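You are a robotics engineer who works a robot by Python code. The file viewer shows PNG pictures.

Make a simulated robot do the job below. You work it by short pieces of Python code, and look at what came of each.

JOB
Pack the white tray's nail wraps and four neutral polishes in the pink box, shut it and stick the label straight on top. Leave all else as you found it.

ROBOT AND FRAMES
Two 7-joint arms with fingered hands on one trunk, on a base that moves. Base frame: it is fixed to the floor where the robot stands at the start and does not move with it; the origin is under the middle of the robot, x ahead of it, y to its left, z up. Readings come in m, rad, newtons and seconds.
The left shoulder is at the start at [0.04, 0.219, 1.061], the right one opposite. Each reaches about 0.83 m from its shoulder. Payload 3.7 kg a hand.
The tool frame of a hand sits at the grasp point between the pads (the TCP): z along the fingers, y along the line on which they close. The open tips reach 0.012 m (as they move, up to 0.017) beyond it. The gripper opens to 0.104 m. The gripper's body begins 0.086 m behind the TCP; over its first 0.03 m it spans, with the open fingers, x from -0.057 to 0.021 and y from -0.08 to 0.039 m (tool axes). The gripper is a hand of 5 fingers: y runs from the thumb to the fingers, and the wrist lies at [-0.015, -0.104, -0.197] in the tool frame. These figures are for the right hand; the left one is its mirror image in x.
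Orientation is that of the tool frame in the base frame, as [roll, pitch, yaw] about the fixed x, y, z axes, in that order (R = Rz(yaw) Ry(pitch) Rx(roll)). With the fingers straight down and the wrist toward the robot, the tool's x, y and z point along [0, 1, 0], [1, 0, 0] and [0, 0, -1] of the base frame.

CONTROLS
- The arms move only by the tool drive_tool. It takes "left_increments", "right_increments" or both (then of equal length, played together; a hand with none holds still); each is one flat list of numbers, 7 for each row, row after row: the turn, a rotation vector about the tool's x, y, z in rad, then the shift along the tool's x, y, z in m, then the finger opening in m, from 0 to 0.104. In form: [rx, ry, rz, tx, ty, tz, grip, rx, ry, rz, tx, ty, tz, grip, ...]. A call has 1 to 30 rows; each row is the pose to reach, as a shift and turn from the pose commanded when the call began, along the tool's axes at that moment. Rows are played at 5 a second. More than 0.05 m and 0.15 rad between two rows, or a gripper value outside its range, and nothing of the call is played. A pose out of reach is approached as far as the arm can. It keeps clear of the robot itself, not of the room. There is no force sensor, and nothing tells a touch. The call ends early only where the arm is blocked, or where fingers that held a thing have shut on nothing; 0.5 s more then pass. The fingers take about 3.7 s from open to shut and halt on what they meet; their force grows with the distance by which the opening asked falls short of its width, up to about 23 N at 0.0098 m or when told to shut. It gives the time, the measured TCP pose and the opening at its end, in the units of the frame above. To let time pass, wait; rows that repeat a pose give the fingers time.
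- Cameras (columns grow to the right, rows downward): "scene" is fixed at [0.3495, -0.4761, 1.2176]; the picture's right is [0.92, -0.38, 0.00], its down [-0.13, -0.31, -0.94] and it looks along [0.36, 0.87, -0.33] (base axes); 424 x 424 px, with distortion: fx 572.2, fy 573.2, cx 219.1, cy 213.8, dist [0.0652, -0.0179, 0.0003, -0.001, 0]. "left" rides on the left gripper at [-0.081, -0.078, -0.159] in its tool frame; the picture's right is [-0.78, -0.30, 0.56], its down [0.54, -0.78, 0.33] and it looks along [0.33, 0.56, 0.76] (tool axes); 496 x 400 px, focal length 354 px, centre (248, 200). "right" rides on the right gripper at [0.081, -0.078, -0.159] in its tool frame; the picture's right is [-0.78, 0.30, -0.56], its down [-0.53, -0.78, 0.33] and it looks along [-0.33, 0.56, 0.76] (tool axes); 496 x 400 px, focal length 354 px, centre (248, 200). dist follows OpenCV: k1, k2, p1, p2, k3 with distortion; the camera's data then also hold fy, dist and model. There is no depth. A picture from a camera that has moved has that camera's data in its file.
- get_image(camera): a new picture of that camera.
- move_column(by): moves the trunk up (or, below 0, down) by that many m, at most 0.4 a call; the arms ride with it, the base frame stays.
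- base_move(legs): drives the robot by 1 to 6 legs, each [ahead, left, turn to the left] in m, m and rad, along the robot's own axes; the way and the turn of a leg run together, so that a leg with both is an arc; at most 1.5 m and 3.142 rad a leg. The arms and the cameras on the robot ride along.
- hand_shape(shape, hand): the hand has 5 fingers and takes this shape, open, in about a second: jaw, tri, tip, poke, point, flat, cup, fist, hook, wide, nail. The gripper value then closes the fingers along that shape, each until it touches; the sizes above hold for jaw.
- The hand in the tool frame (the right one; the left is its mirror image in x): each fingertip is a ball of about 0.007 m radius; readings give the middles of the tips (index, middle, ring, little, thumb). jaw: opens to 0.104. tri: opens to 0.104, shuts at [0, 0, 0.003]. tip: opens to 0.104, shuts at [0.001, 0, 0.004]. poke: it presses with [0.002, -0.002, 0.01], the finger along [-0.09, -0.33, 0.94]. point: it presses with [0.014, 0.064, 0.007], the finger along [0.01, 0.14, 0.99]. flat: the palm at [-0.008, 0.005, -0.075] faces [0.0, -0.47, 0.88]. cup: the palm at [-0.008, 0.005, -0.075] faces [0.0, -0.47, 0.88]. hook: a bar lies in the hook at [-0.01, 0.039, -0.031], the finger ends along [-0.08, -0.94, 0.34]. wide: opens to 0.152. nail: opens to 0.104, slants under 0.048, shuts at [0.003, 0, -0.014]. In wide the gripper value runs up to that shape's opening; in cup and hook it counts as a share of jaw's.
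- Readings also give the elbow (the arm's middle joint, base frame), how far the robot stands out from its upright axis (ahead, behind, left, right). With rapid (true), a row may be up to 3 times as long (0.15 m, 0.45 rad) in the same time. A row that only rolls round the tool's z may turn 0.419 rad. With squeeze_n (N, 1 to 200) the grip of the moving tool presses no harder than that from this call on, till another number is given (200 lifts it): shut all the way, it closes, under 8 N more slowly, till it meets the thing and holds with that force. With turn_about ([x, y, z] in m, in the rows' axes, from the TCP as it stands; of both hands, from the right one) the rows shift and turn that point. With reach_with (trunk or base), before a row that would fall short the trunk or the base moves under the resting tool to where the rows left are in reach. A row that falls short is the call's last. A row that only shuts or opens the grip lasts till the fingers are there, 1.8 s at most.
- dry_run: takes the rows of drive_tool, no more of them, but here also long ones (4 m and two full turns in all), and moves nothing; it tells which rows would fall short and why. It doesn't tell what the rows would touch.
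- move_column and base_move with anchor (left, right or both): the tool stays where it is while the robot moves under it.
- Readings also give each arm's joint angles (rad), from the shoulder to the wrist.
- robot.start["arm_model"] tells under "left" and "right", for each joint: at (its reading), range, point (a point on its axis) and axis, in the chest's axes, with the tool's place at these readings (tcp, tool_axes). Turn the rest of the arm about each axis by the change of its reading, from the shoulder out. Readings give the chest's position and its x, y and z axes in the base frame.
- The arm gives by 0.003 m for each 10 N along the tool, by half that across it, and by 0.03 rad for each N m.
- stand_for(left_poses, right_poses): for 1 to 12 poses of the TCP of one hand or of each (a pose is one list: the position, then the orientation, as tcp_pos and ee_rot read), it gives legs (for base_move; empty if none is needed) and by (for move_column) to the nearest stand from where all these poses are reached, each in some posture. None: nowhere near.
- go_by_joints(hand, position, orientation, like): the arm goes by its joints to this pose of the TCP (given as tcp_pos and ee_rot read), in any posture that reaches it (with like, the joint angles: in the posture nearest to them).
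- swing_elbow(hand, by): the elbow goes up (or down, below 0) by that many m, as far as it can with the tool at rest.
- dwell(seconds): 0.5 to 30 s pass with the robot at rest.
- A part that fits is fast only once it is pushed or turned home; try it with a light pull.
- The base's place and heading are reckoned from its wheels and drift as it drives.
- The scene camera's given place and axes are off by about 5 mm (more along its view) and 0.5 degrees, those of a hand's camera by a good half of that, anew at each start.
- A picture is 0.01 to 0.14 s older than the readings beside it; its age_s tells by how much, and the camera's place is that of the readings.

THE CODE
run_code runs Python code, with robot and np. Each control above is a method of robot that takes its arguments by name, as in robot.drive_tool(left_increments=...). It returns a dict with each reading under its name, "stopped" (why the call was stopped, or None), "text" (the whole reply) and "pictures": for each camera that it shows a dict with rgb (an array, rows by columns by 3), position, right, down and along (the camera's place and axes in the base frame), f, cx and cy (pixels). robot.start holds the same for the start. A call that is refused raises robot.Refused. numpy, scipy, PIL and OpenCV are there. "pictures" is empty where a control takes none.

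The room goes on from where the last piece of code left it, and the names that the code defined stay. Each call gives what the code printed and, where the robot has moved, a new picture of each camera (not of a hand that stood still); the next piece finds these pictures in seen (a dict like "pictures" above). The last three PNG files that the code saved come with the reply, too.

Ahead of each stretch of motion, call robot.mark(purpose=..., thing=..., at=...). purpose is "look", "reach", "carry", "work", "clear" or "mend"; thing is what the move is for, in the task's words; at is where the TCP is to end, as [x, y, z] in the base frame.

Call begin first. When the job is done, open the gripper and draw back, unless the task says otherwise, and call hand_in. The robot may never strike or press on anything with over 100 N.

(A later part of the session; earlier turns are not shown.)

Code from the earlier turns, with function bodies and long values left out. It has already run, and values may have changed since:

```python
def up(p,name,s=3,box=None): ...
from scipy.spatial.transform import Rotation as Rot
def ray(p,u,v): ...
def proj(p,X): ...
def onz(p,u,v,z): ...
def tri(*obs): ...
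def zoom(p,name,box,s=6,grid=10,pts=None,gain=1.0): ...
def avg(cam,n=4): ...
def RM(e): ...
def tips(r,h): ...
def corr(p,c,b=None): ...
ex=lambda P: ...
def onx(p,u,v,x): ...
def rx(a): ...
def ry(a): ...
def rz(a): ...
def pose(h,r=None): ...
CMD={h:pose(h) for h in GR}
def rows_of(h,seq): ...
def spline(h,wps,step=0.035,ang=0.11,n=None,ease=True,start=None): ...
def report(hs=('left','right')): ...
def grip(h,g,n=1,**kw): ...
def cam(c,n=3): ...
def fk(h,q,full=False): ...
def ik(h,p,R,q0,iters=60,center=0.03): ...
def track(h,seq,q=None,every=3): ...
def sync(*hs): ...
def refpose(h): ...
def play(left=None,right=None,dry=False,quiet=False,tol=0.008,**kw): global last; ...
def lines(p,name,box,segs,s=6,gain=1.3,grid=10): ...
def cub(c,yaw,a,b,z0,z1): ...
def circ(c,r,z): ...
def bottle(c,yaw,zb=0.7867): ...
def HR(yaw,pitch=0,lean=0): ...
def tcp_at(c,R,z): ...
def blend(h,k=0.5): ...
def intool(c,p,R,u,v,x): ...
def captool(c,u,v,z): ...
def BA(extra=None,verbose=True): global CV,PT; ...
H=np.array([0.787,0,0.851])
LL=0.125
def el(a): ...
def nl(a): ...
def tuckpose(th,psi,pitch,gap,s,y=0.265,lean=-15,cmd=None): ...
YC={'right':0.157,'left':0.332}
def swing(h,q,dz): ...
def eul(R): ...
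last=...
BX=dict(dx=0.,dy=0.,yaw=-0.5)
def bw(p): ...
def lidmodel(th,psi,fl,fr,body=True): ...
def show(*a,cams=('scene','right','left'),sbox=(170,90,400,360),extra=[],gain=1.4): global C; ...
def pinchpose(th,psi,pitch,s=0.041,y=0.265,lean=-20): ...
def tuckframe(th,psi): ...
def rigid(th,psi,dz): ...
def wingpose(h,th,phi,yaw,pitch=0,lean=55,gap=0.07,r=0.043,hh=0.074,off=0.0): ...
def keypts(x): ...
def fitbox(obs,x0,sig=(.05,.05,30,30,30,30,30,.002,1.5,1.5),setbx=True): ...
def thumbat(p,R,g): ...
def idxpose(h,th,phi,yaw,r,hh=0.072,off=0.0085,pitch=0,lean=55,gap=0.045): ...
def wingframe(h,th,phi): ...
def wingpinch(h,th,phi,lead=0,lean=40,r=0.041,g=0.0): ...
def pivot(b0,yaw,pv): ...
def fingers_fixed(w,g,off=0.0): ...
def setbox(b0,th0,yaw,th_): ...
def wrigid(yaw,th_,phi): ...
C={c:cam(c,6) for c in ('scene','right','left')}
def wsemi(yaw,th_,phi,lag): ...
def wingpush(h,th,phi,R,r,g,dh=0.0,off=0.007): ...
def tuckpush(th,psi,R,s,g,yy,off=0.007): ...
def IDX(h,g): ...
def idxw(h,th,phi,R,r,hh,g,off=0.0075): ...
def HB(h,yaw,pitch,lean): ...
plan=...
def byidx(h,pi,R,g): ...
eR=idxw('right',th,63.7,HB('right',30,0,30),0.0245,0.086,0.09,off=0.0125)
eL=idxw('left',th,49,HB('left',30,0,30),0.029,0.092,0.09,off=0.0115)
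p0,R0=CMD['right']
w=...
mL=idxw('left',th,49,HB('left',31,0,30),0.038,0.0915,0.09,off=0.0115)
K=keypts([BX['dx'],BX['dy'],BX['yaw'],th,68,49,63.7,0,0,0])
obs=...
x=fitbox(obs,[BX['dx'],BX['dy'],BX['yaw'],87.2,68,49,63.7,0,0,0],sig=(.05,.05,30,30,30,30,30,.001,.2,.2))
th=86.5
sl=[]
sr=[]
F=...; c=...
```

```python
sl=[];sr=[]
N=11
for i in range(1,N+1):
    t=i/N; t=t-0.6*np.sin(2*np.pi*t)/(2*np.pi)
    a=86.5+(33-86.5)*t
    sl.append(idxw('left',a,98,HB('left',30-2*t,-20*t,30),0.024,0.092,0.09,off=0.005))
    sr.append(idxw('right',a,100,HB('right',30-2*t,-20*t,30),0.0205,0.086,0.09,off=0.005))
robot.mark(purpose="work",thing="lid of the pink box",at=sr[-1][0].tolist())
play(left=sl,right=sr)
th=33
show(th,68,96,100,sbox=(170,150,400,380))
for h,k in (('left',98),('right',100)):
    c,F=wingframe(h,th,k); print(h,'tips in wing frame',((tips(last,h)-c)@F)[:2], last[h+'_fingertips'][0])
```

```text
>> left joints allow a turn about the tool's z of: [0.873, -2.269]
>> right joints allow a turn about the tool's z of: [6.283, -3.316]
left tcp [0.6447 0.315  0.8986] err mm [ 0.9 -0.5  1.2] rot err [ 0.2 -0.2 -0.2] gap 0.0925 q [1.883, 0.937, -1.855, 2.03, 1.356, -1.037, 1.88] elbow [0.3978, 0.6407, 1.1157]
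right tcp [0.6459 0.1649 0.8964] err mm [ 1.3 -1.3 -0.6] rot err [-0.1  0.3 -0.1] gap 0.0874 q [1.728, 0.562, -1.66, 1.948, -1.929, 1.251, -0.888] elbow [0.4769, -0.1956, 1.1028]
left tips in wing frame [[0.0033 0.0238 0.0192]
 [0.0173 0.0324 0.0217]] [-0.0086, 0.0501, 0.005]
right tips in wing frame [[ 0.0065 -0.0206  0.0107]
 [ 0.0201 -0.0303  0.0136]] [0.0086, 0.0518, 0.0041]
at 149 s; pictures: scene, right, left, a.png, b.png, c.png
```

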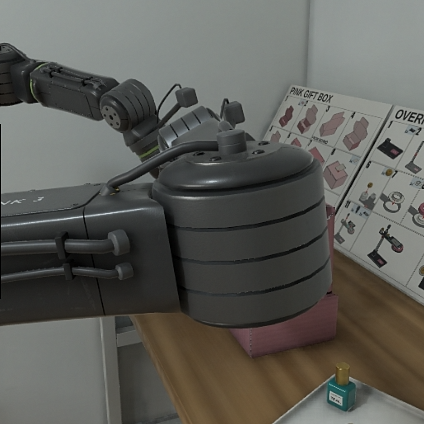

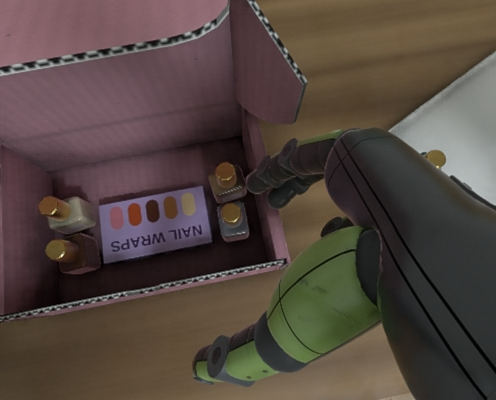

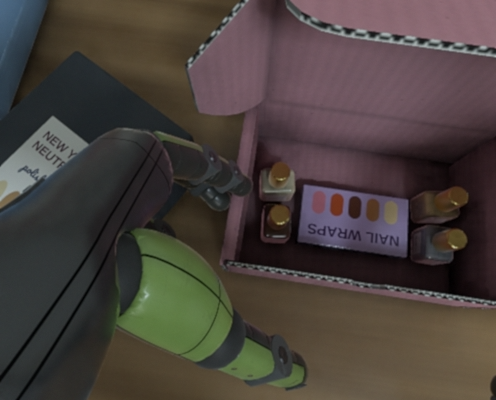

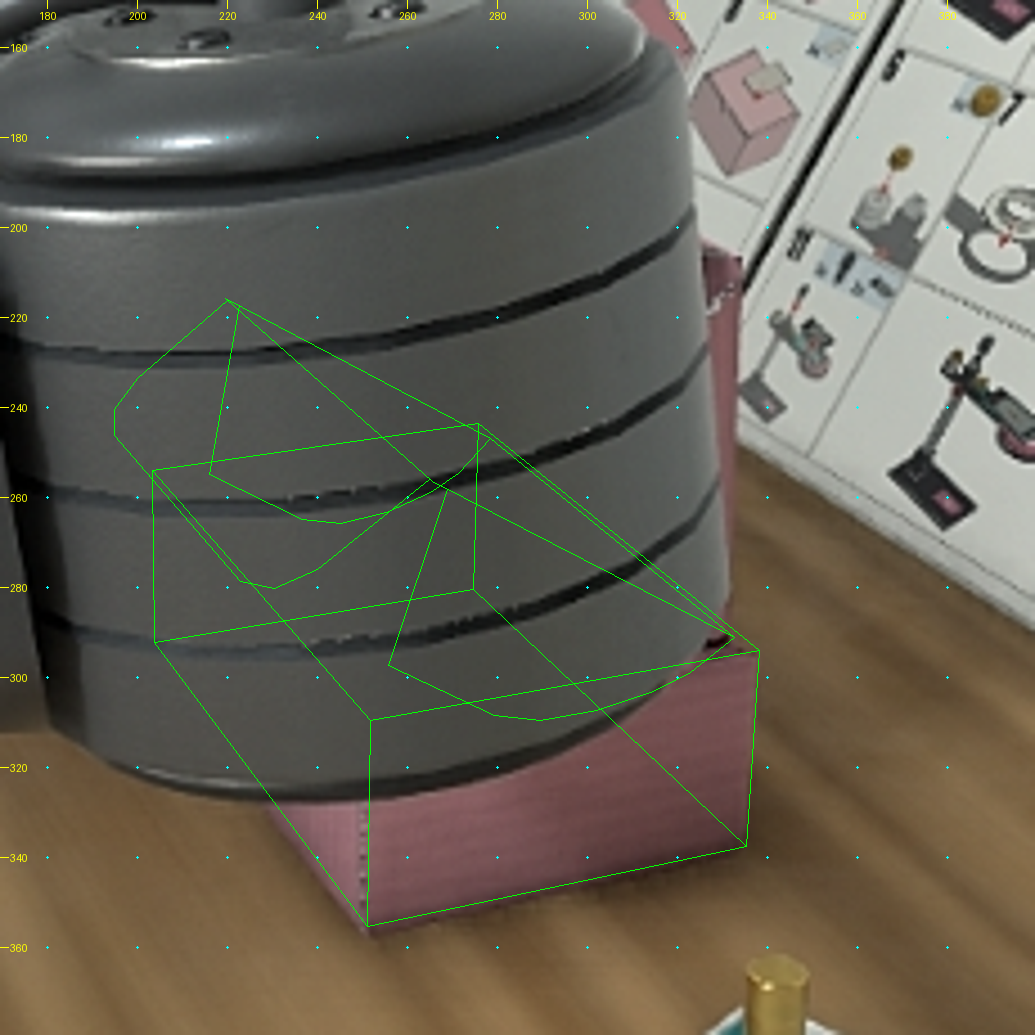

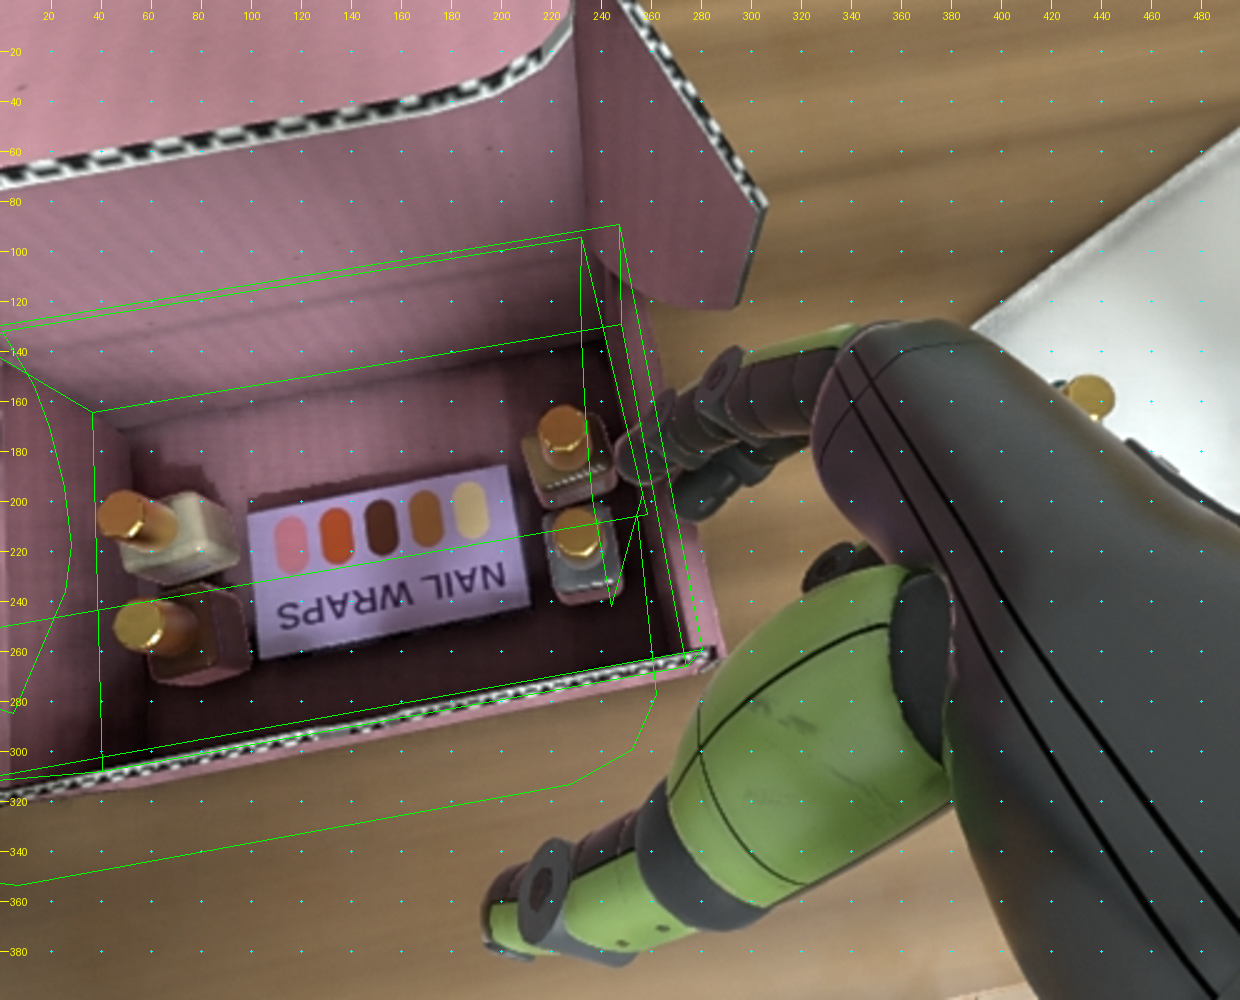

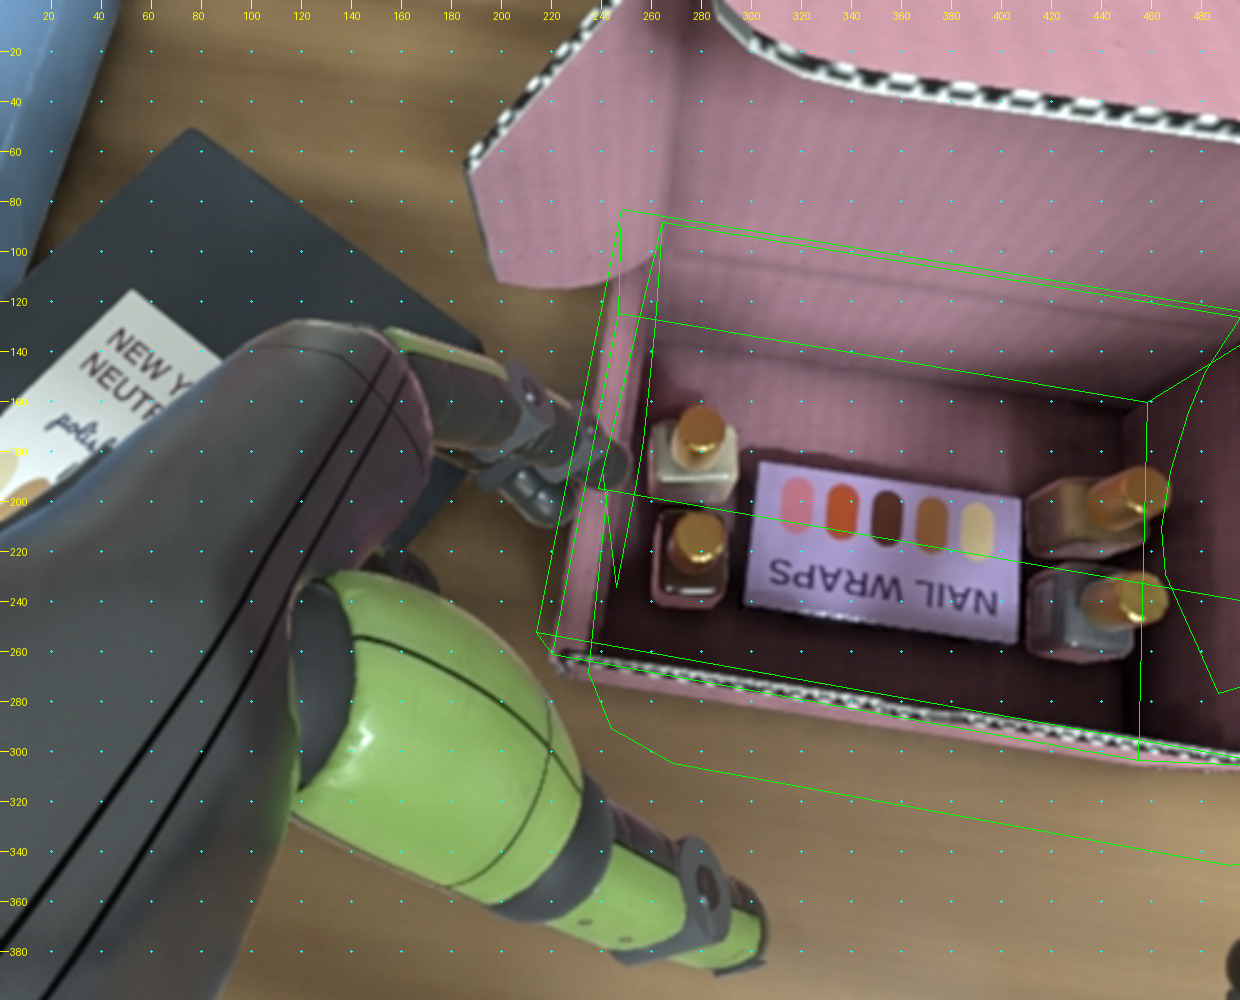

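```python
obs=[('right','wR2',(306,81)),('right','wR1',(295,121)),('right','FRt',(287,259)),('right','tR',(172,44)),
('left','wL2',(186,67)),('left','wL1',(199,111)),('left','tL',(345,32)),('left','FLt',(220,263)),
('scene','cR',(334,206.5)),('scene','FRb',(250.5,356)),('scene','BRt',(337.5,294)),('scene','BRb',(335.5,338))]
x=fitbox(obs,[BX['dx'],BX['dy'],BX['yaw'],87.2,68,49,63.7,0,0,0],sig=(.05,.05,30,30,30,30,30,.001,.2,.2))
zoom(C['left'],'a.png',(170,0,330,160),7,grid=20,gain=1.7)
zoom(C['right'],'b.png',(170,0,330,160),7,grid=20,gain=1.7)
print(last['text'])
```

```text
{'dx': -0.0117, 'dy': -0.0095, 'yaw': -1.2374, 'th': 87.3383, 'psi': 68.1571, 'fl': 52.0509, 'fr': 61.2533, 'dz': 0.0, 'ra': -0.0251, 'rb': 0.0537}
[-0.1 -0.3 -0.8 -0.9  0.3  1.9 -2.9 -0.7  0.9  0.1 -0.2 -1.1  2.7  2.3 -1.3 -1.1 -0.1  1.   0.7  1.2  0.3  0.7 -0.6  0.5]
clock: 149.4
left_tcp_pos: [0.6447, 0.315, 0.8986]
left_ee_rot: [-2.749, 0.488, 2.208]
left_finger_gap: 0.0925
left_shape: tri
left_fingertips: [[-0.0086, 0.0501, 0.005], [0.0079, 0.0517, 0.004], [0.0255, -0.0074, -0.0554], [0.0374, -0.0075, -0.0625], [0.0007, -0.0527, 0.0028]]
left_joint angles: [1.883, 0.937, -1.855, 2.03, 1.356, -1.037, 1.88]
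left_elbow: [0.3978, 0.6407, 1.1157]
right_tcp_pos: [0.6459, 0.1649, 0.8964]
right_ee_rot: [-2.74, -0.485, 0.843]
right_finger_gap: 0.0874
right_shape: tri
right_fingertips: [[0.0086, 0.0518, 0.0041], [-0.0083, 0.0525, 0.0044], [-0.0254, -0.0068, -0.056], [-0.0372, -0.0085, -0.0616], [-0.0005, -0.0531, 0.0034]]
right_joint angles: [1.728, 0.562, -1.66, 1.948, -1.929, 1.251, -0.888]
right_elbow: [0.4769, -0.1956, 1.1028]
left joints allow a turn about the tool's z of: [0.873, -2.269]
right joints allow a turn about the tool's z of: [6.283, -3.316]
trunk travel left (down, up): [-0.298, 0.174]
robot x, y, heading: [0.1603, 0.1773, -0.003]
stands out: [0.55, 0.4, 0.534, 0.433]
chest position: [0.1612, 0.1779, 1.0586]
chest axes: [[1.0, 0.0, -0.0018], [0.0, 1.0, -0.0006], [0.0018, 0.0006, 1.0]]
at 149 s; pictures: a.png, b.png
```

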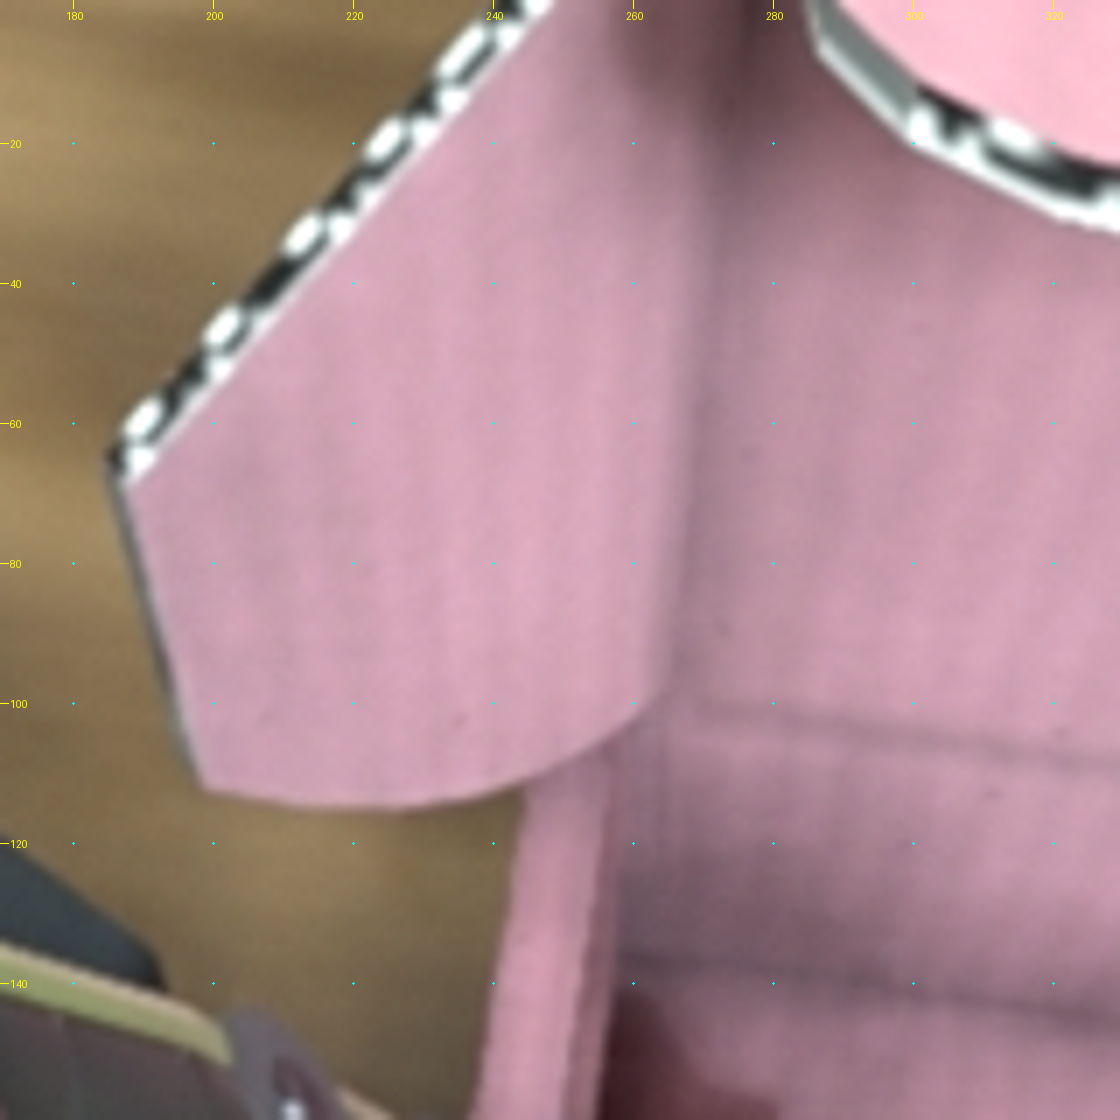

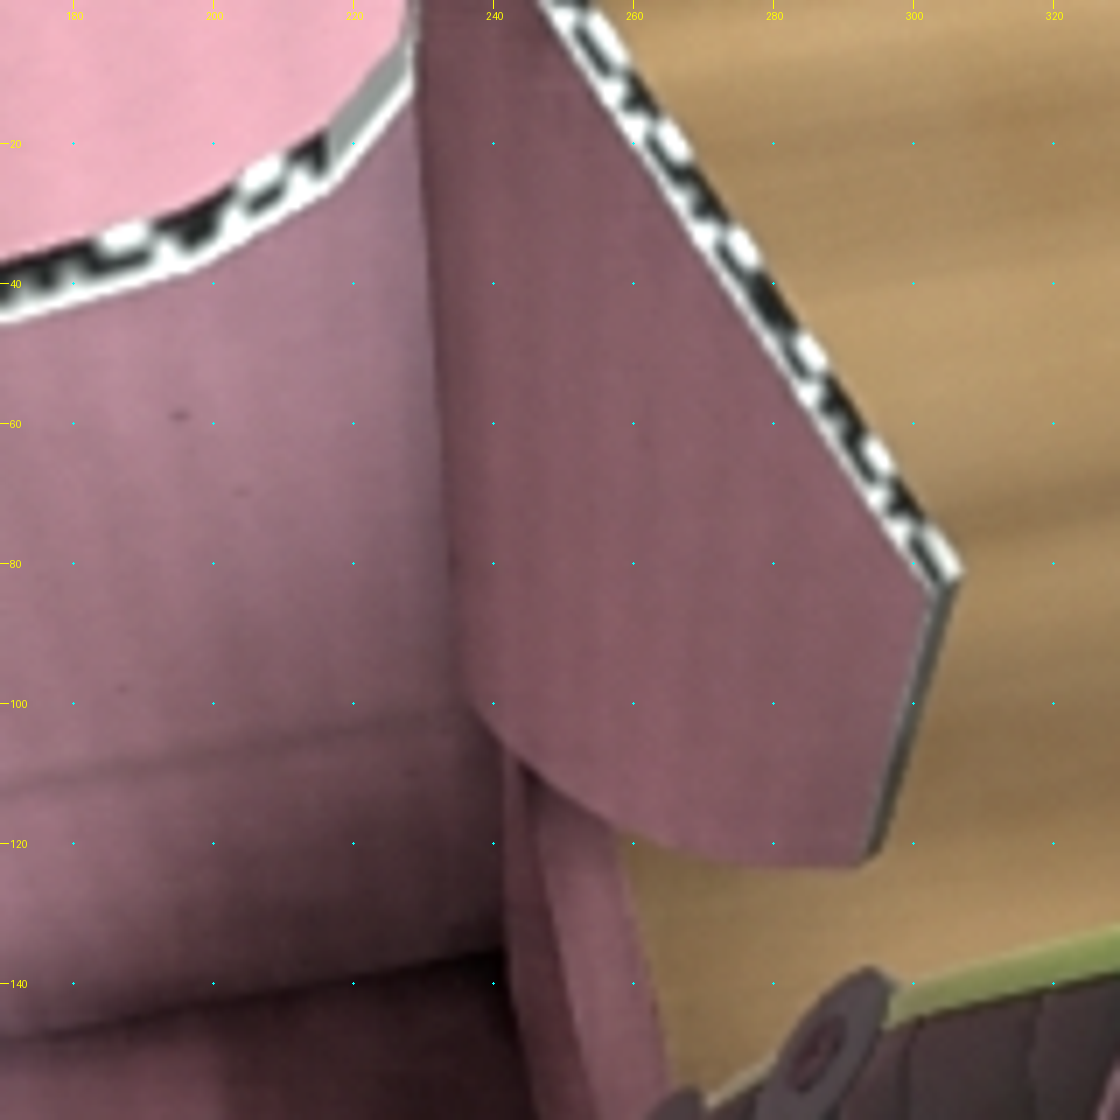

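```python
print([k for k in C['left'] if k not in('rgb','raw')])
def camat(h,P):
    c=dict(C[h]); p,R=CMD[h]; T=P[1]@R.T
    c['position']=P[0]+T@(np.array(c['position'])-p)
    for k in ('right','down','along'): c[k]=T@np.array(c[k])
    return c
def inb(p,B): return (np.array(p)-[0.723+B[0],0.245+B[1],0])@rz(B[2])+[0.723,0.245,0]
Ba=(-0.0078,-0.0067,-2.35); Bb=(BX['dx'],BX['dy'],BX['yaw'])
cr,cl=camat('right',eR),camat('left',eL)
for n,h,a,b,z in [('beige','right',(196,299),(225,170),.837),('grey','right',(200,342),(231,213),.837),('cream','right',(10,335),(48,206),.837),('brown','right',(7,387),(56,250),.837),('wr1','right',(60,333),(98,205),.80),('wr2','right',(172,313),(202,185),.80),('FRt','right',(260,396),(287,259),.852),
  ('cream','left',(302,310),(281,170),.837),('beige','left',(494,341),(458,196),.837),('wr1','left',(328,322),(303,184),.80),('wr2','left',(441,341),(409,199),.80)]:
    A=inb(onz(cr if h=='right' else cl,*a,z),Ba); B=inb(onz(C[h],*b,z),Bb); print(n,h,A,B,np.round((B-A)*1e3,1))
```

```text
['position', 'right', 'down', 'along', 'f', 'cx', 'cy', 'age_s']
beige right [0.7365 0.1767 0.837 ] [0.7353 0.1748 0.837 ] [-1.2 -2.  -0. ]
grey right [0.7042 0.1787 0.837 ] [0.7015 0.1764 0.837 ] [-2.7 -2.3 -0. ]
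cream right [0.7369 0.309  0.837 ] [0.7334 0.3093 0.837 ] [-3.5  0.3 -0. ]
brown right [0.7028 0.307  0.837 ] [0.6993 0.3053 0.837 ] [-3.6 -1.7 -0. ]
wr1 right [0.7424 0.2881 0.8   ] [0.7388 0.287  0.8   ] [-3.6 -1.1 -0. ]
wr2 right [0.7403 0.1979 0.8   ] [0.739 0.197 0.8  ] [-1.3 -0.9 -0. ]
FRt right [0.6598 0.146  0.852 ] [0.6598 0.145  0.852 ] [ 0. -1. -0.]
cream left [0.7362 0.3127 0.837 ] [0.7347 0.3118 0.837 ] [-1.5 -0.9 -0. ]
beige left [0.7397 0.1764 0.837 ] [0.7354 0.1784 0.837 ] [-4.2  2.  -0. ]
wr1 left [0.7412 0.2897 0.8   ] [0.7388 0.2894 0.8   ] [-2.4 -0.3 -0. ]
wr2 left [0.7433 0.1989 0.8   ] [0.7399 0.1984 0.8   ] [-3.4 -0.6 -0. ]
at 149 s; pictures: none, as the robot has not moved
```

```python
def THB(g): return np.array([0,-g/2-0.0075,0.003])
def RP(h,th,p0=15,toe=22,lean=25):
    sg=1 if h=='right' else -1
    return rz(BX['yaw'])@ry(-(90-th)+p0)@HR(sg*toe,0,sg*lean)
def thw(h,th,phi,R,r,hh,g,off=0.008):
    sg=-1 if h=='right' else 1; c,F=wingframe(h,th,phi)
    return (c+F@[off,sg*r,hh-0.074]-R@THB(g),R,g)
def lidc(h,th,p):
    c,F=wingframe(h,th,0); v=(np.array(p)-c)@F; return np.round(np.c_[v[...,0],v[...,1]*(1 if h=='right' else -1),v[...,2]+0.074],4) # behind, inward, h
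for h in ('right','left'):
    W=[thw(h,87,55,RP(h,87),0.03,0.095,0.045,off=0.015)]+[thw(h,a,97,RP(h,a),0.025,0.095,0.03) for a in (87,70,55,42,32,25)]
    s=spline(h,W)
    print(h,len(s)); track(h,s,every=2)
    p,R,g=W[1]; sg=1 if h=='right' else -1
    print(lidc(h,87,[p+R@IDX(h,g),p+R@(IDX(h,g)*[-1,1,1]),p+R@THB(g),p+R@[sg*.007,-.02,-.062],p+R@[sg*.012,.025,-.068]]))
print([ (j['range']) for j in robot.start['arm_model']['right']['joints']] if 'joints' in robot.start['arm_model']['right'] else robot.start['arm_model']['right'].keys())
```

```text
right 25
0 [ 1.72  0.57 -1.66  1.89 -1.91  1.21 -0.99] 0.0 elbow [ 0.48 -0.2   1.1 ] wrist [0.57 0.08 1.09]
2 [ 1.71  0.58 -1.64  1.77 -1.85  1.14 -1.23] 0.0 elbow [ 0.47 -0.2   1.1 ] wrist [0.6  0.06 1.1 ]
4 [ 1.69  0.58 -1.6   1.62 -1.75  1.09 -1.53] 0.0 elbow [ 0.48 -0.2   1.09] wrist [0.64 0.04 1.1 ]
6 [ 1.66  0.54 -1.55  1.42 -1.61  1.06 -1.9 ] 0.0 elbow [ 0.48 -0.19  1.09] wrist [0.68 0.02 1.11]
8 [ 1.63  0.47 -1.47  1.19 -1.46  1.09 -2.32] 0.0 elbow [ 0.49 -0.17  1.08] wrist [0.72 0.01 1.12]
10 [ 1.59  0.38 -1.36  0.97 -1.36  1.19 -2.73] 0.0 elbow [ 0.5  -0.14  1.07] wrist [ 0.75 -0.    1.12]
12 [ 1.58  0.42 -1.36  1.16 -1.45  1.13 -2.61] 0.0 elbow [ 0.5  -0.16  1.07] wrist [0.73 0.02 1.12]
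14 [ 1.57  0.59 -1.43  1.55 -1.72  0.9  -2.39] 0.0 elbow [ 0.47 -0.2   1.06] wrist [0.66 0.02 1.1 ]
16 [ 1.55  0.7  -1.51  1.81 -2.12  0.75 -2.12] 0.0 elbow [ 0.46 -0.23  1.05] wrist [0.6  0.02 1.07]
18 [ 1.41  0.75 -1.47  1.97 -2.54  0.75 -1.94] 0.0 elbow [ 0.44 -0.24  1.02] wrist [0.56 0.02 1.03]
20 [ 1.18  0.75 -1.31  2.05 -2.82  0.78 -1.96] 0.0 elbow [ 0.43 -0.25  0.97] wrist [0.54 0.02 1.  ]
22 [ 0.76  0.63 -0.9   2.09 -2.83  0.81 -2.32] 0.0267 elbow [ 0.39 -0.22  0.88] wrist [0.52 0.02 0.97]
24 [ 0.45  0.41 -0.58  2.1  -2.83  0.79 -2.75] 0.0218 elbow [ 0.34 -0.16  0.8 ] wrist [0.51 0.02 0.95]
[[ 0.0117  0.0197  0.088 ]
 [ 0.0156  0.0046  0.079 ]
 [-0.0258 -0.0049  0.095 ]
 [ 0.0001 -0.0235  0.1521]
 [ 0.0416 -0.0048  0.1488]]
left 24
0 [ 1.84  0.93 -1.8   1.95  1.4  -1.03  1.75] 0.0 elbow [0.4  0.64 1.11] wrist [0.58 0.41 1.09]
2 [ 1.77  0.9  -1.72  1.78  1.5  -1.02  1.48] 0.0 elbow [0.41 0.63 1.1 ] wrist [0.61 0.42 1.1 ]
4 [ 1.71  0.84 -1.63  1.58  1.62 -1.03  1.16] 0.0 elbow [0.43 0.62 1.09] wrist [0.66 0.44 1.1 ]
6 [ 1.65  0.74 -1.53  1.32  1.75 -1.09  0.78] 0.0 elbow [0.45 0.6  1.08] wrist [0.7  0.45 1.11]
8 [ 1.61  0.62 -1.42  1.04  1.86 -1.2   0.38] 0.0 elbow [0.47 0.56 1.07] wrist [0.74 0.46 1.12]
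10 [ 1.59  0.54 -1.34  0.89  1.89 -1.3   0.13] 0.0 elbow [0.48 0.54 1.07] wrist [0.76 0.46 1.12]
12 [ 1.54  0.69 -1.32  1.26  1.79 -1.13  0.28] 0.0 elbow [0.46 0.58 1.06] wrist [0.71 0.45 1.12]
14 [ 1.47  0.88 -1.32  1.62  1.58 -0.86  0.39] 0.0 elbow [0.42 0.63 1.04] wrist [0.65 0.45 1.09]
16 [ 1.37  1.01 -1.33  1.85  1.28 -0.63  0.53] 0.0 elbow [0.38 0.65 1.03] wrist [0.6  0.45 1.05]
18 [ 1.23  1.08 -1.29  1.98  0.9  -0.48  0.73] 0.0 elbow [0.36 0.67 1.01] wrist [0.56 0.45 1.02]
20 [ 1.04  1.1  -1.18  2.04  0.56 -0.4   0.89] 0.0 elbow [0.34 0.67 0.98] wrist [0.54 0.45 0.99]
22 [ 0.84  1.08 -1.04  2.07  0.29 -0.35  0.99] 0.0 elbow [0.33 0.67 0.96] wrist [0.53 0.45 0.96]
23 [ 0.74  1.07 -0.96  2.07  0.18 -0.33  1.02] 0.0 elbow [0.32 0.67 0.95] wrist [0.52 0.45 0.95]
[[ 0.0117  0.0197  0.088 ]
 [ 0.0156  0.0046  0.079 ]
 [-0.0258 -0.0049  0.095 ]
 [ 0.0001 -0.0235  0.1521]
 [ 0.0416 -0.0048  0.1488]]
dict_keys(['at', 'range', 'point', 'axis', 'slides', 'tcp', 'tool_axes'])
at 149 s; pictures: none, as the robot has not moved
```

```python
from scipy.spatial import cKDTree
def boxpts(th,psi,fl,fr):
    Y=lambda y:np.array([0,y,0.]); yr,yl=YC['right'],YC['left']; D={}
    ys=np.linspace(yr,yl,71); Cc=H+LL*el(th)
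    D['lid']=[H+Y(y)+h*el(th) for y in ys for h in np.linspace(0,LL,51)]
    D['tuck']=[Cc+Y(y)+s*el(th-psi) for s in np.linspace(0,.061,26) for y in ys if min(y-yr,yl-y)>=np.interp(s,[0,.042,.055,.061],[0,.002,.009,.024])]
    for y,s,f,n in((yr,-1,fr,'wR'),(yl,1,fl,'wL')):
        f=np.radians(f); e=np.cos(f)*Y(s)-np.sin(f)*nl(th)
        D[n]=[H+Y(y)+r*e+h*el(th) for r in np.linspace(0,.058,25) for h in np.linspace(np.interp(r,[0,.017,.028,.042,.053,.058],[0,.005,.012,.025,.04,.055]),.119-r*.021/.058,45)]
    D['rim']=[[x,y,z] for x in np.linspace(.6585,.7885,53) for y in (.146,.154,.336,.344) for z in (.851,.846,.841,.83,.82)]+[[x,y,z] for x in (.6597,.7873) for y in np.linspace(.145,.345,81) for z in np.arange(.851,.79,-.004)]
    return {k:cKDTree(bw(v)) for k,v in D.items()}
def handsph(h,g):
    s=1 if h=='right' else -1; y=g/2+0.007; u=g/0.104
    S={'idx':([.009,y,.004],.007),'mid':([-.009,y,.004],.007),'thb':([0,-y,.003],.007),
       'idxD':([.011,.02+.04*u,-.012-.003*u],.0085),'idxP':([.013,.032+.018*u,-.03-.006*u],.009),'midD':([-.008,.024+.04*u,-.009-.005*u],.0085),'midP':([-.007,.04+.018*u,-.03-.007*u],.009),
       'idxM':([.011,.022,-.07],.013),'thbI':([0,-y-.008+.012*u,-.015],.009),'thbL':([.003,-.023-.016*u,-.04],.012),'thbH':([.007,-.018-.008*u,-.062],.016),'palm':([.004,-.01,-.092],.02),
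       'ring':([-.027,.0,-.032],.011),'ringP':([-.027,.022,-.03],.011),'lit':([-.045,.005,-.04],.012)}
    return {k:(np.array(p)*[s,1,1],r) for k,(p,r) in S.items()}
def clear(h,seq,T,lim=0.008):
    for i,(p,R,g) in enumerate(seq):
        t=T[i] if isinstance(T,list) else T
        o=[(k,n,round((tr.query(p+R@c)[0]-r-0.0013)*1e3)) for k,(c,r) in handsph(h,g).items() for n,tr in t.items()]
        o=[a for a in o if a[2]<lim*1e3]
        if o: print(h,i,o)
def RQ(h,pitch,toe=20,lean=25):
    sg=1 if h=='right' else -1
    return rz(BX['yaw'])@ry(-pitch)@HR(sg*toe,0,sg*lean)
def cw(h,b,i,z): return bw([0.787+b,YC[h]+(i if h=='right' else -i),z])
th=87.3; PH={'left':52,'right':61.5}; R0s={'left':0.026,'right':0.022}
T=boxpts(th,68,52,61.5); S={}
for h in ('right','left'):
    W=[(cw(h,-.112,-.03,.92),RQ(h,-12,-14,27),0.065),(cw(h,-.05,-.052,.948),RQ(h,-5,6,26),0.05),(cw(h,-.008,-.04,.95),RQ(h,-3,16,25),0.046),thw(h,th,PH[h],RQ(h,-3),R0s[h],0.096,0.044,off=0.013)]
    S[h]=spline(h,W,n=13); clear(h,S[h],T)
    P=[CMD[h]]+S[h]; print(max(Rot.from_matrix(a[1].T@b[1]).magnitude() for a,b in zip(P,P[1:])))
    track(h,S[h],every=6)
play(left=S['left'],right=S['right'],dry=True)
```

```text
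right 3 [('idxD', 'wR', 7)]
right 4 [('idxD', 'wR', 5)]
right 5 [('idx', 'wR', 3), ('idxD', 'wR', 4)]
right 6 [('idx', 'wR', 5)]
right 12 [('thb', 'wR', 5)]
0.11457085724766071
0 [ 1.73  0.57 -1.66  1.95 -1.93  1.25 -0.93] 0.0 elbow [ 0.47 -0.2   1.1 ] wrist [0.55 0.08 1.09]
6 [ 1.76  0.73 -1.61  1.8  -1.77  1.07 -1.74] 0.0 elbow [ 0.45 -0.24  1.1 ] wrist [0.6  0.01 1.12]
12 [ 1.62  0.46 -1.44  1.17 -1.46  1.02 -2.62] 0.0 elbow [ 0.49 -0.17  1.08] wrist [0.73 0.01 1.12]
left 4 [('idxD', 'wL', 7), ('idxP', 'wL', 7)]
left 5 [('idx', 'wL', 6), ('idxD', 'wL', -3), ('idxP', 'wL', 5)]
left 6 [('idx', 'wL', -5), ('idxD', 'wL', 4)]
left 12 [('thb', 'wL', 5)]
0.11347259112296472
0 [ 1.85  0.96 -1.81  2.02  1.36 -1.05  1.81] 0.0 elbow [0.39 0.64 1.11] wrist [0.56 0.4  1.09]
6 [ 1.74  0.99 -1.59  1.74  1.56 -1.03  0.99] 0.0 elbow [0.39 0.65 1.09] wrist [0.61 0.47 1.12]
12 [ 1.59  0.64 -1.37  1.08  1.84 -1.12  0.18] 0.0 elbow [0.47 0.57 1.07] wrist [0.74 0.47 1.12]
13 rows: every row is in reach
left fingertips at the last pose, as now bent (base frame): [[0.832, 0.31, 0.946], [0.839, 0.324, 0.939], [0.801, 0.383, 0.988], [0.805, 0.396, 0.988], [0.739, 0.356, 0.948]]
right fingertips at the last pose, as now bent (base frame): [[0.83, 0.159, 0.945], [0.835, 0.144, 0.938], [0.794, 0.086, 0.987], [0.798, 0.073, 0.987], [0.733, 0.117, 0.947]]
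at 149 s; pictures: scene
```

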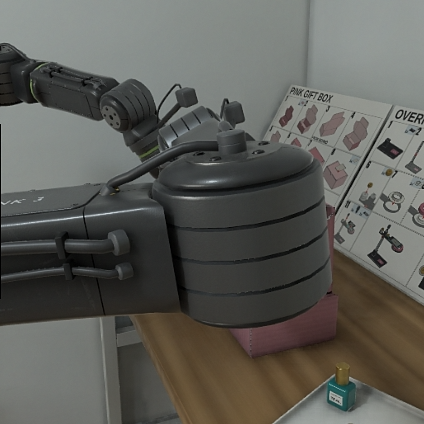

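```python
for h in ('right','left'):
    e=0.008 if h=='right' else 0.017
    W=[(cw(h,-.112,-.03-e,.92),RQ(h,-12,-14,27),0.065),(cw(h,-.055,-.052-e,.948),RQ(h,-5,6,26),0.05),(cw(h,-.008,-.04-e*.6,.95),RQ(h,-3,16,25),0.046),thw(h,th,PH[h],RQ(h,-3),R0s[h],0.096,0.044,off=0.013)]
    S[h]=spline(h,W,n=13); clear(h,S[h],T)
robot.mark(purpose="mend",thing="side flaps and lid of the pink box",at=S['right'][-1][0].tolist())
play(left=S['left'],right=S['right'])
show(th,68,52,61.5)
for h in S: print(h,lidc(h,th,tips(last,h)))
```

```text
right 12 [('thb', 'wR', 5)]
left 12 [('thb', 'wL', 5)]
>> left joints allow a turn about the tool's z of: [0.698, -1.571]
>> right joints allow a turn about the tool's z of: [1.396, -0.175]
left tcp [0.7886 0.3359 0.9486] err mm [-0.2 -2.3  1.1] rot err [-0.  -0.   0.2] gap 0.045 q [1.723, 0.656, -1.628, 1.114, 2.021, -1.011, 0.164] elbow [0.4588, 0.5745, 1.0999]
right tcp [0.7834 0.1311 0.9488] err mm [-0.4 -1.8  1.3] rot err [ 0.   0.2 -0.1] gap 0.0445 q [1.662, 0.478, -1.51, 1.189, -1.4, 0.981, -2.62] elbow [0.4916, -0.1702, 1.0895]
right [[ 0.0389  0.0045  0.0952]
 [ 0.0435 -0.0111  0.0864]
 [ 0.0281 -0.0606  0.1363]
 [ 0.0313 -0.0739  0.1358]
 [-0.0138 -0.0239  0.0979]]
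left [[ 0.0398  0.0046  0.0942]
 [ 0.0442 -0.0115  0.0867]
 [ 0.0283 -0.0614  0.1353]
 [ 0.0317 -0.0723  0.1367]
 [-0.013  -0.0241  0.0966]]
at 153 s; pictures: scene, right, left, a.png, b.png, c.png
```

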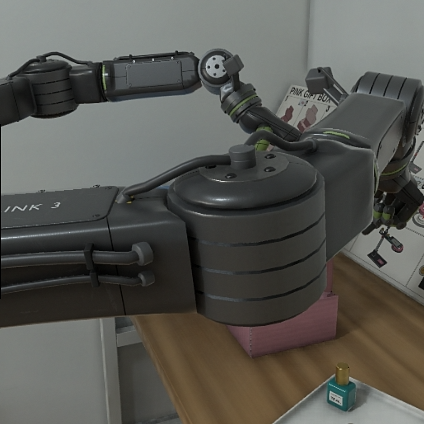

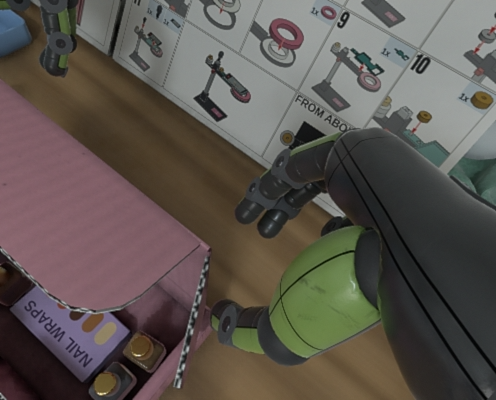

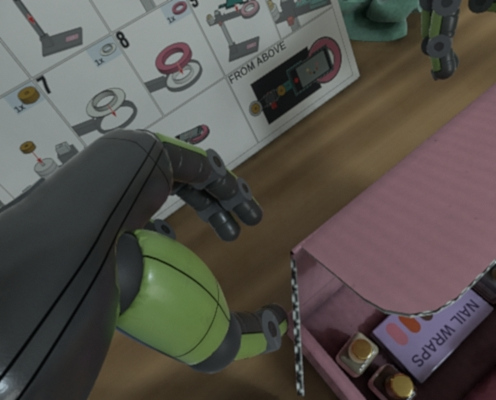

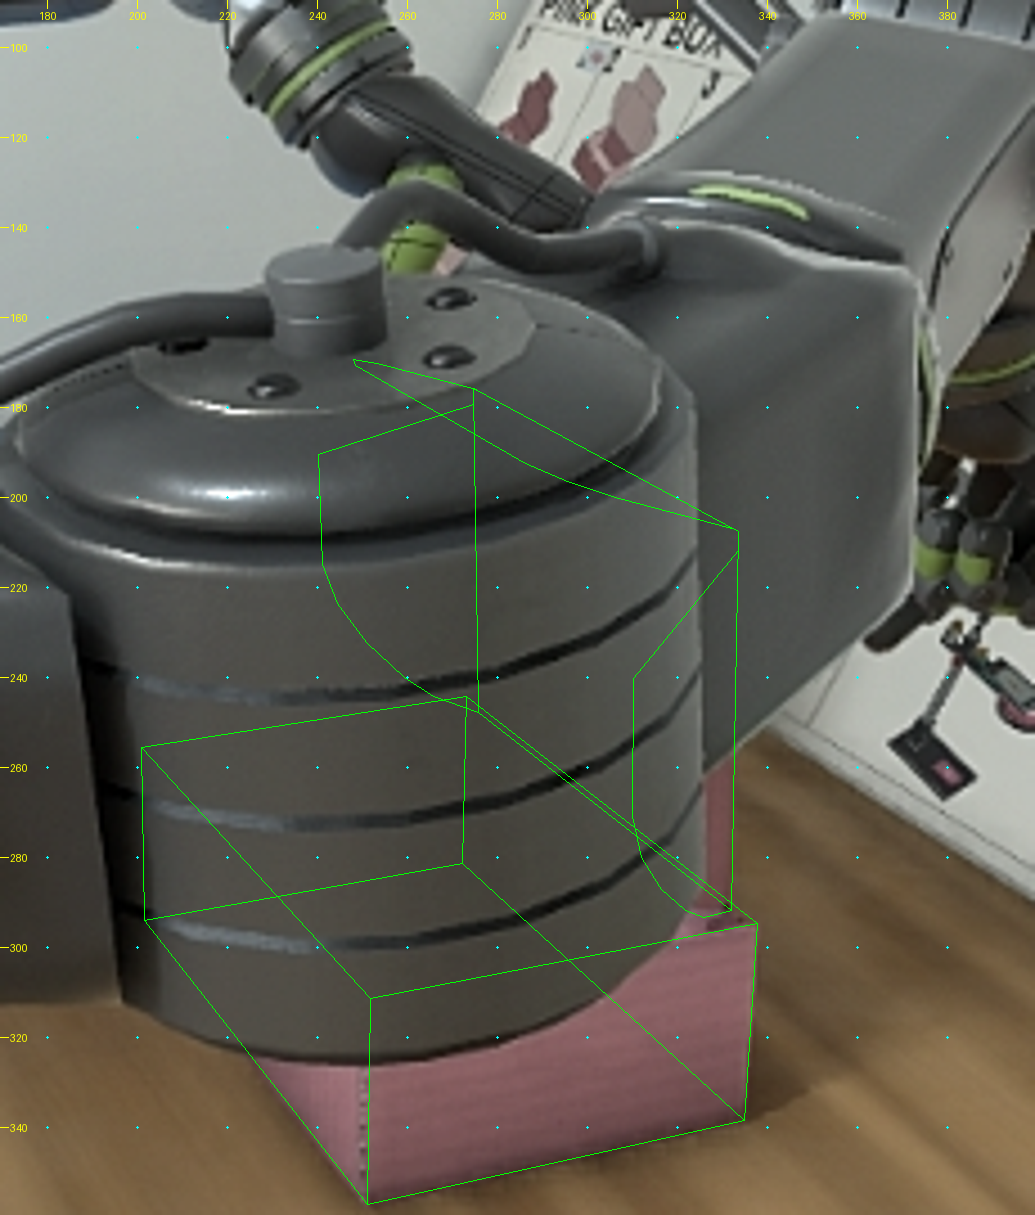

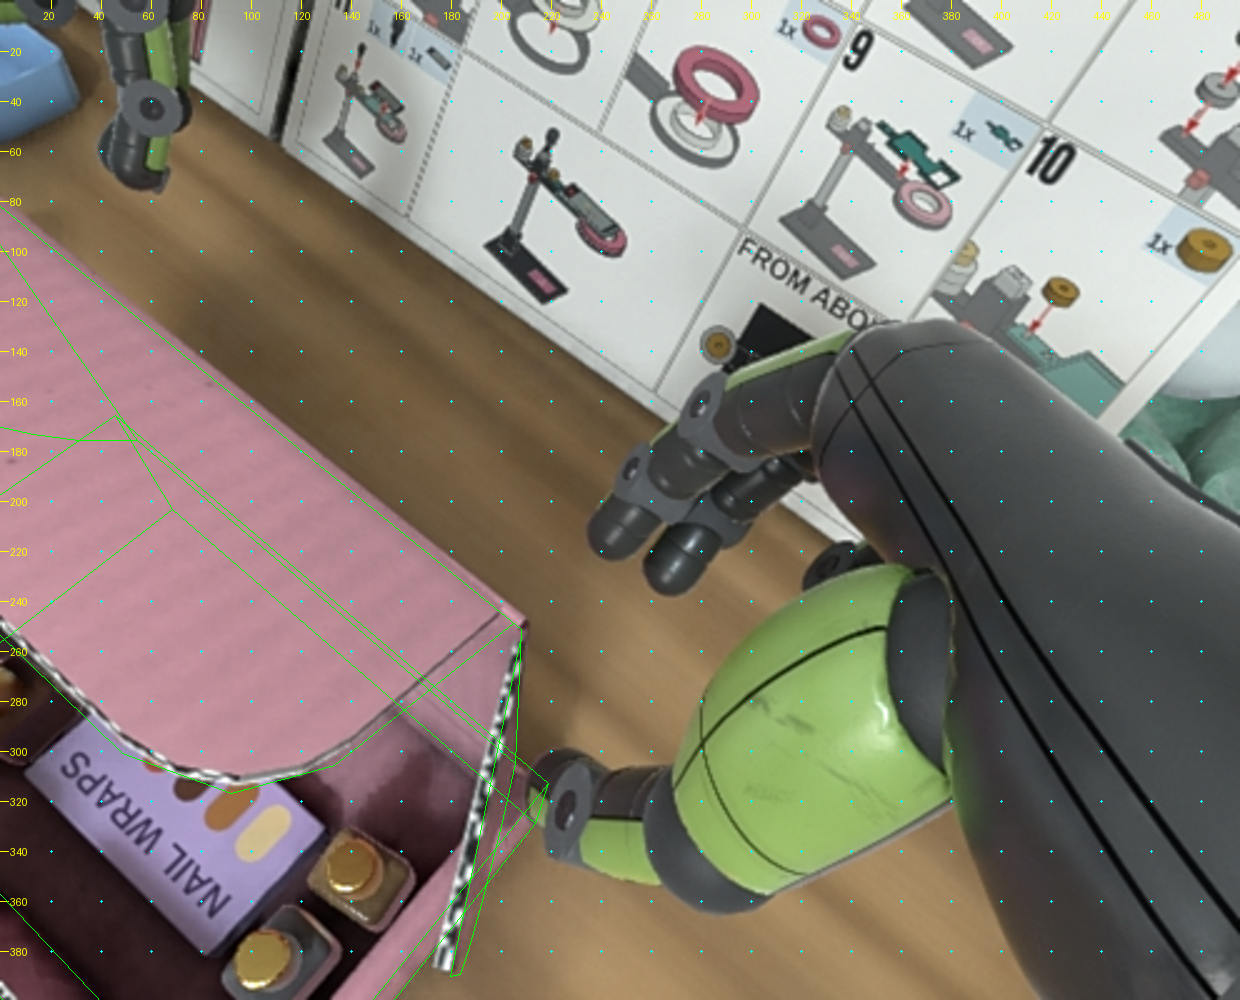

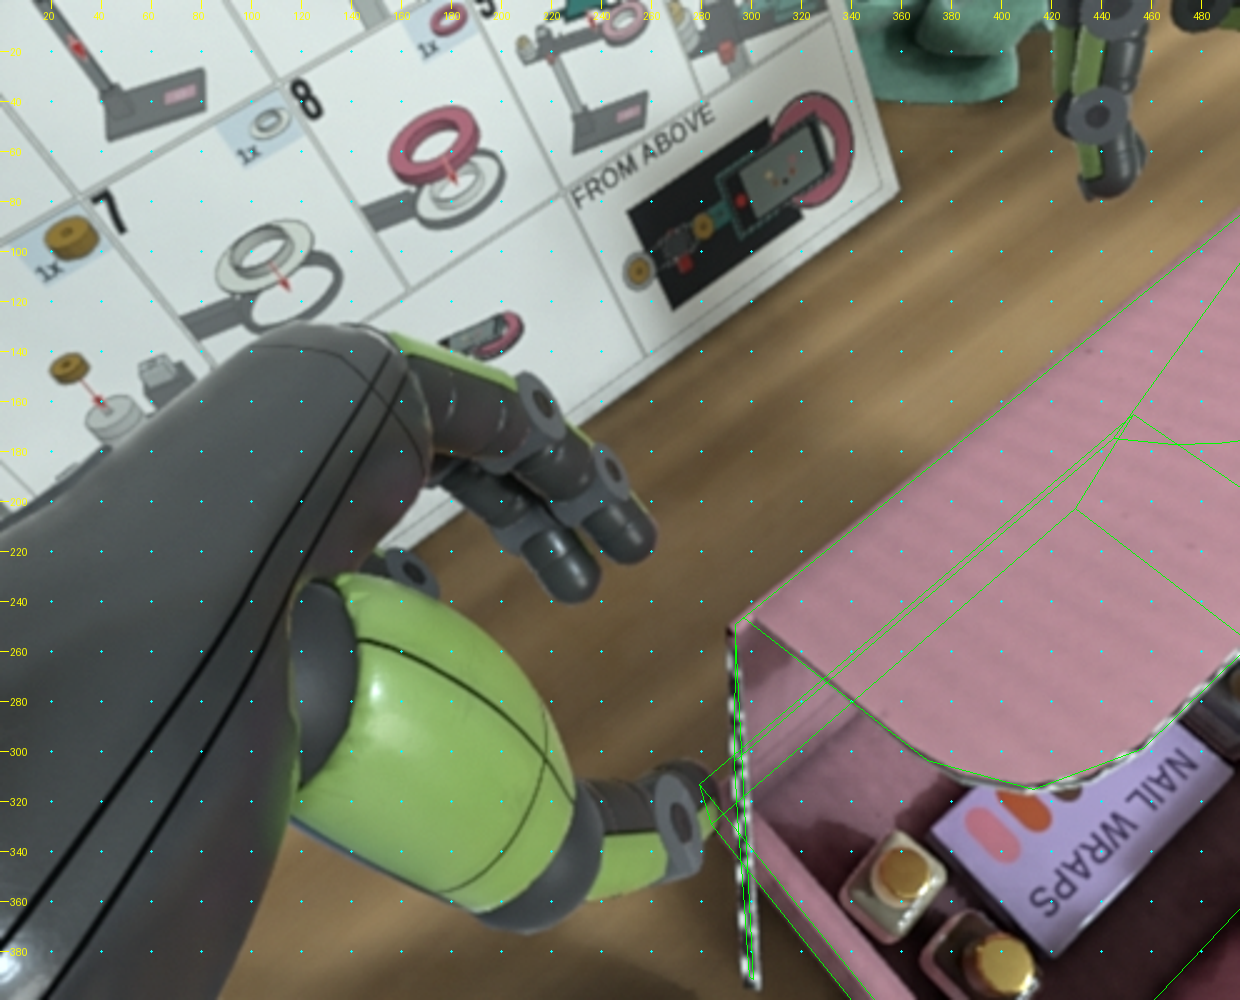

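```python
def corner(h,th,phi,pitch,r,hh,off=0.006,back=0.008,toe=20,lean=25):
    R=RQ(h,pitch,toe,lean)
    f=lambda g:(lambda w:lidc(h,th,[w[0]+R@IDX(h,g)])[0,0])(thw(h,th,phi,R,r,hh,g,off))
    a,b=f(0.0),f(0.1); g=0.1*(back-a)/(b-a)
    return thw(h,th,phi,R,r,hh,g,off)
RR={'left':0.025,'right':0.022}; PE={'left':98,'right':99}
for h in S:
    S[h]=[]
    for t in (0.0,0.15,0.35,0.55,0.75,0.9,1.0):
        S[h].append(corner(h,th,PH[h]+(PE[h]-PH[h])*t,-3,RR[h]+0.0045*(1-t),0.096,off=0.009-0.003*t,back=0.030-0.0215*t))
    for a in (85,81,76,71,68):
        S[h].append(corner(h,a,PE[h],-3+0.45*(th-a),RR[h],0.096-0.002*(th-a)/19))
    print(h,np.round([s[2] for s in S[h]],4)); clear(h,S[h][-1:],boxpts(68,68,98,99))
robot.mark(purpose="work",thing="lid of the pink box",at=S['right'][-1][0].tolist())
play(left=S['left'],right=S['right'])
th=68
show(th,68,97,99)
for h in S: print(h,lidc(h,th,tips(last,h))[[0,1,4]])
```

```text
right [0.0407 0.0388 0.0358 0.0322 0.0279 0.0242 0.0216 0.0211 0.0212 0.0213 0.0216 0.0217]
right 0 [('idx', 'lid', 0), ('mid', 'lid', 3), ('mid', 'wR', 3), ('thb', 'wR', -2), ('thbI', 'wR', 4)]
left [0.0394 0.0386 0.0369 0.0342 0.0306 0.0273 0.0248 0.0242 0.0244 0.0245 0.0248 0.0249]
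left 0 [('idx', 'lid', 0), ('mid', 'lid', 3), ('mid', 'wL', 4), ('thb', 'wL', -3), ('thbI', 'wL', 4)]
>> left joints allow a turn about the tool's z of: [1.571, -2.443]
>> right joints allow a turn about the tool's z of: [2.269, -0.349]
left tcp [0.736  0.321  0.9365] err mm [-1.   2.2  3.4] rot err [ 0.2 -0.1 -0.6] gap 0.0249 q [1.731, 0.855, -1.674, 1.562, 1.792, -0.768, 0.389] elbow [0.424, 0.6246, 1.0955]
right tcp [0.7336 0.1465 0.936 ] err mm [-1.  -3.1  1.9] rot err [-0.3  0.1  0.1] gap 0.022 q [1.677, 0.623, -1.588, 1.599, -1.698, 0.81, -2.297] elbow [0.47, -0.2105, 1.0909]
right [[ 0.0079  0.0146  0.0898]
 [ 0.0112 -0.0006  0.0815]
 [-0.0276 -0.008   0.0962]]
left [[ 0.007   0.017   0.0904]
 [ 0.0111  0.0019  0.0825]
 [-0.028  -0.0055  0.0982]]
at 156 s; pictures: scene, right, left, a.png, b.png, c.png
```

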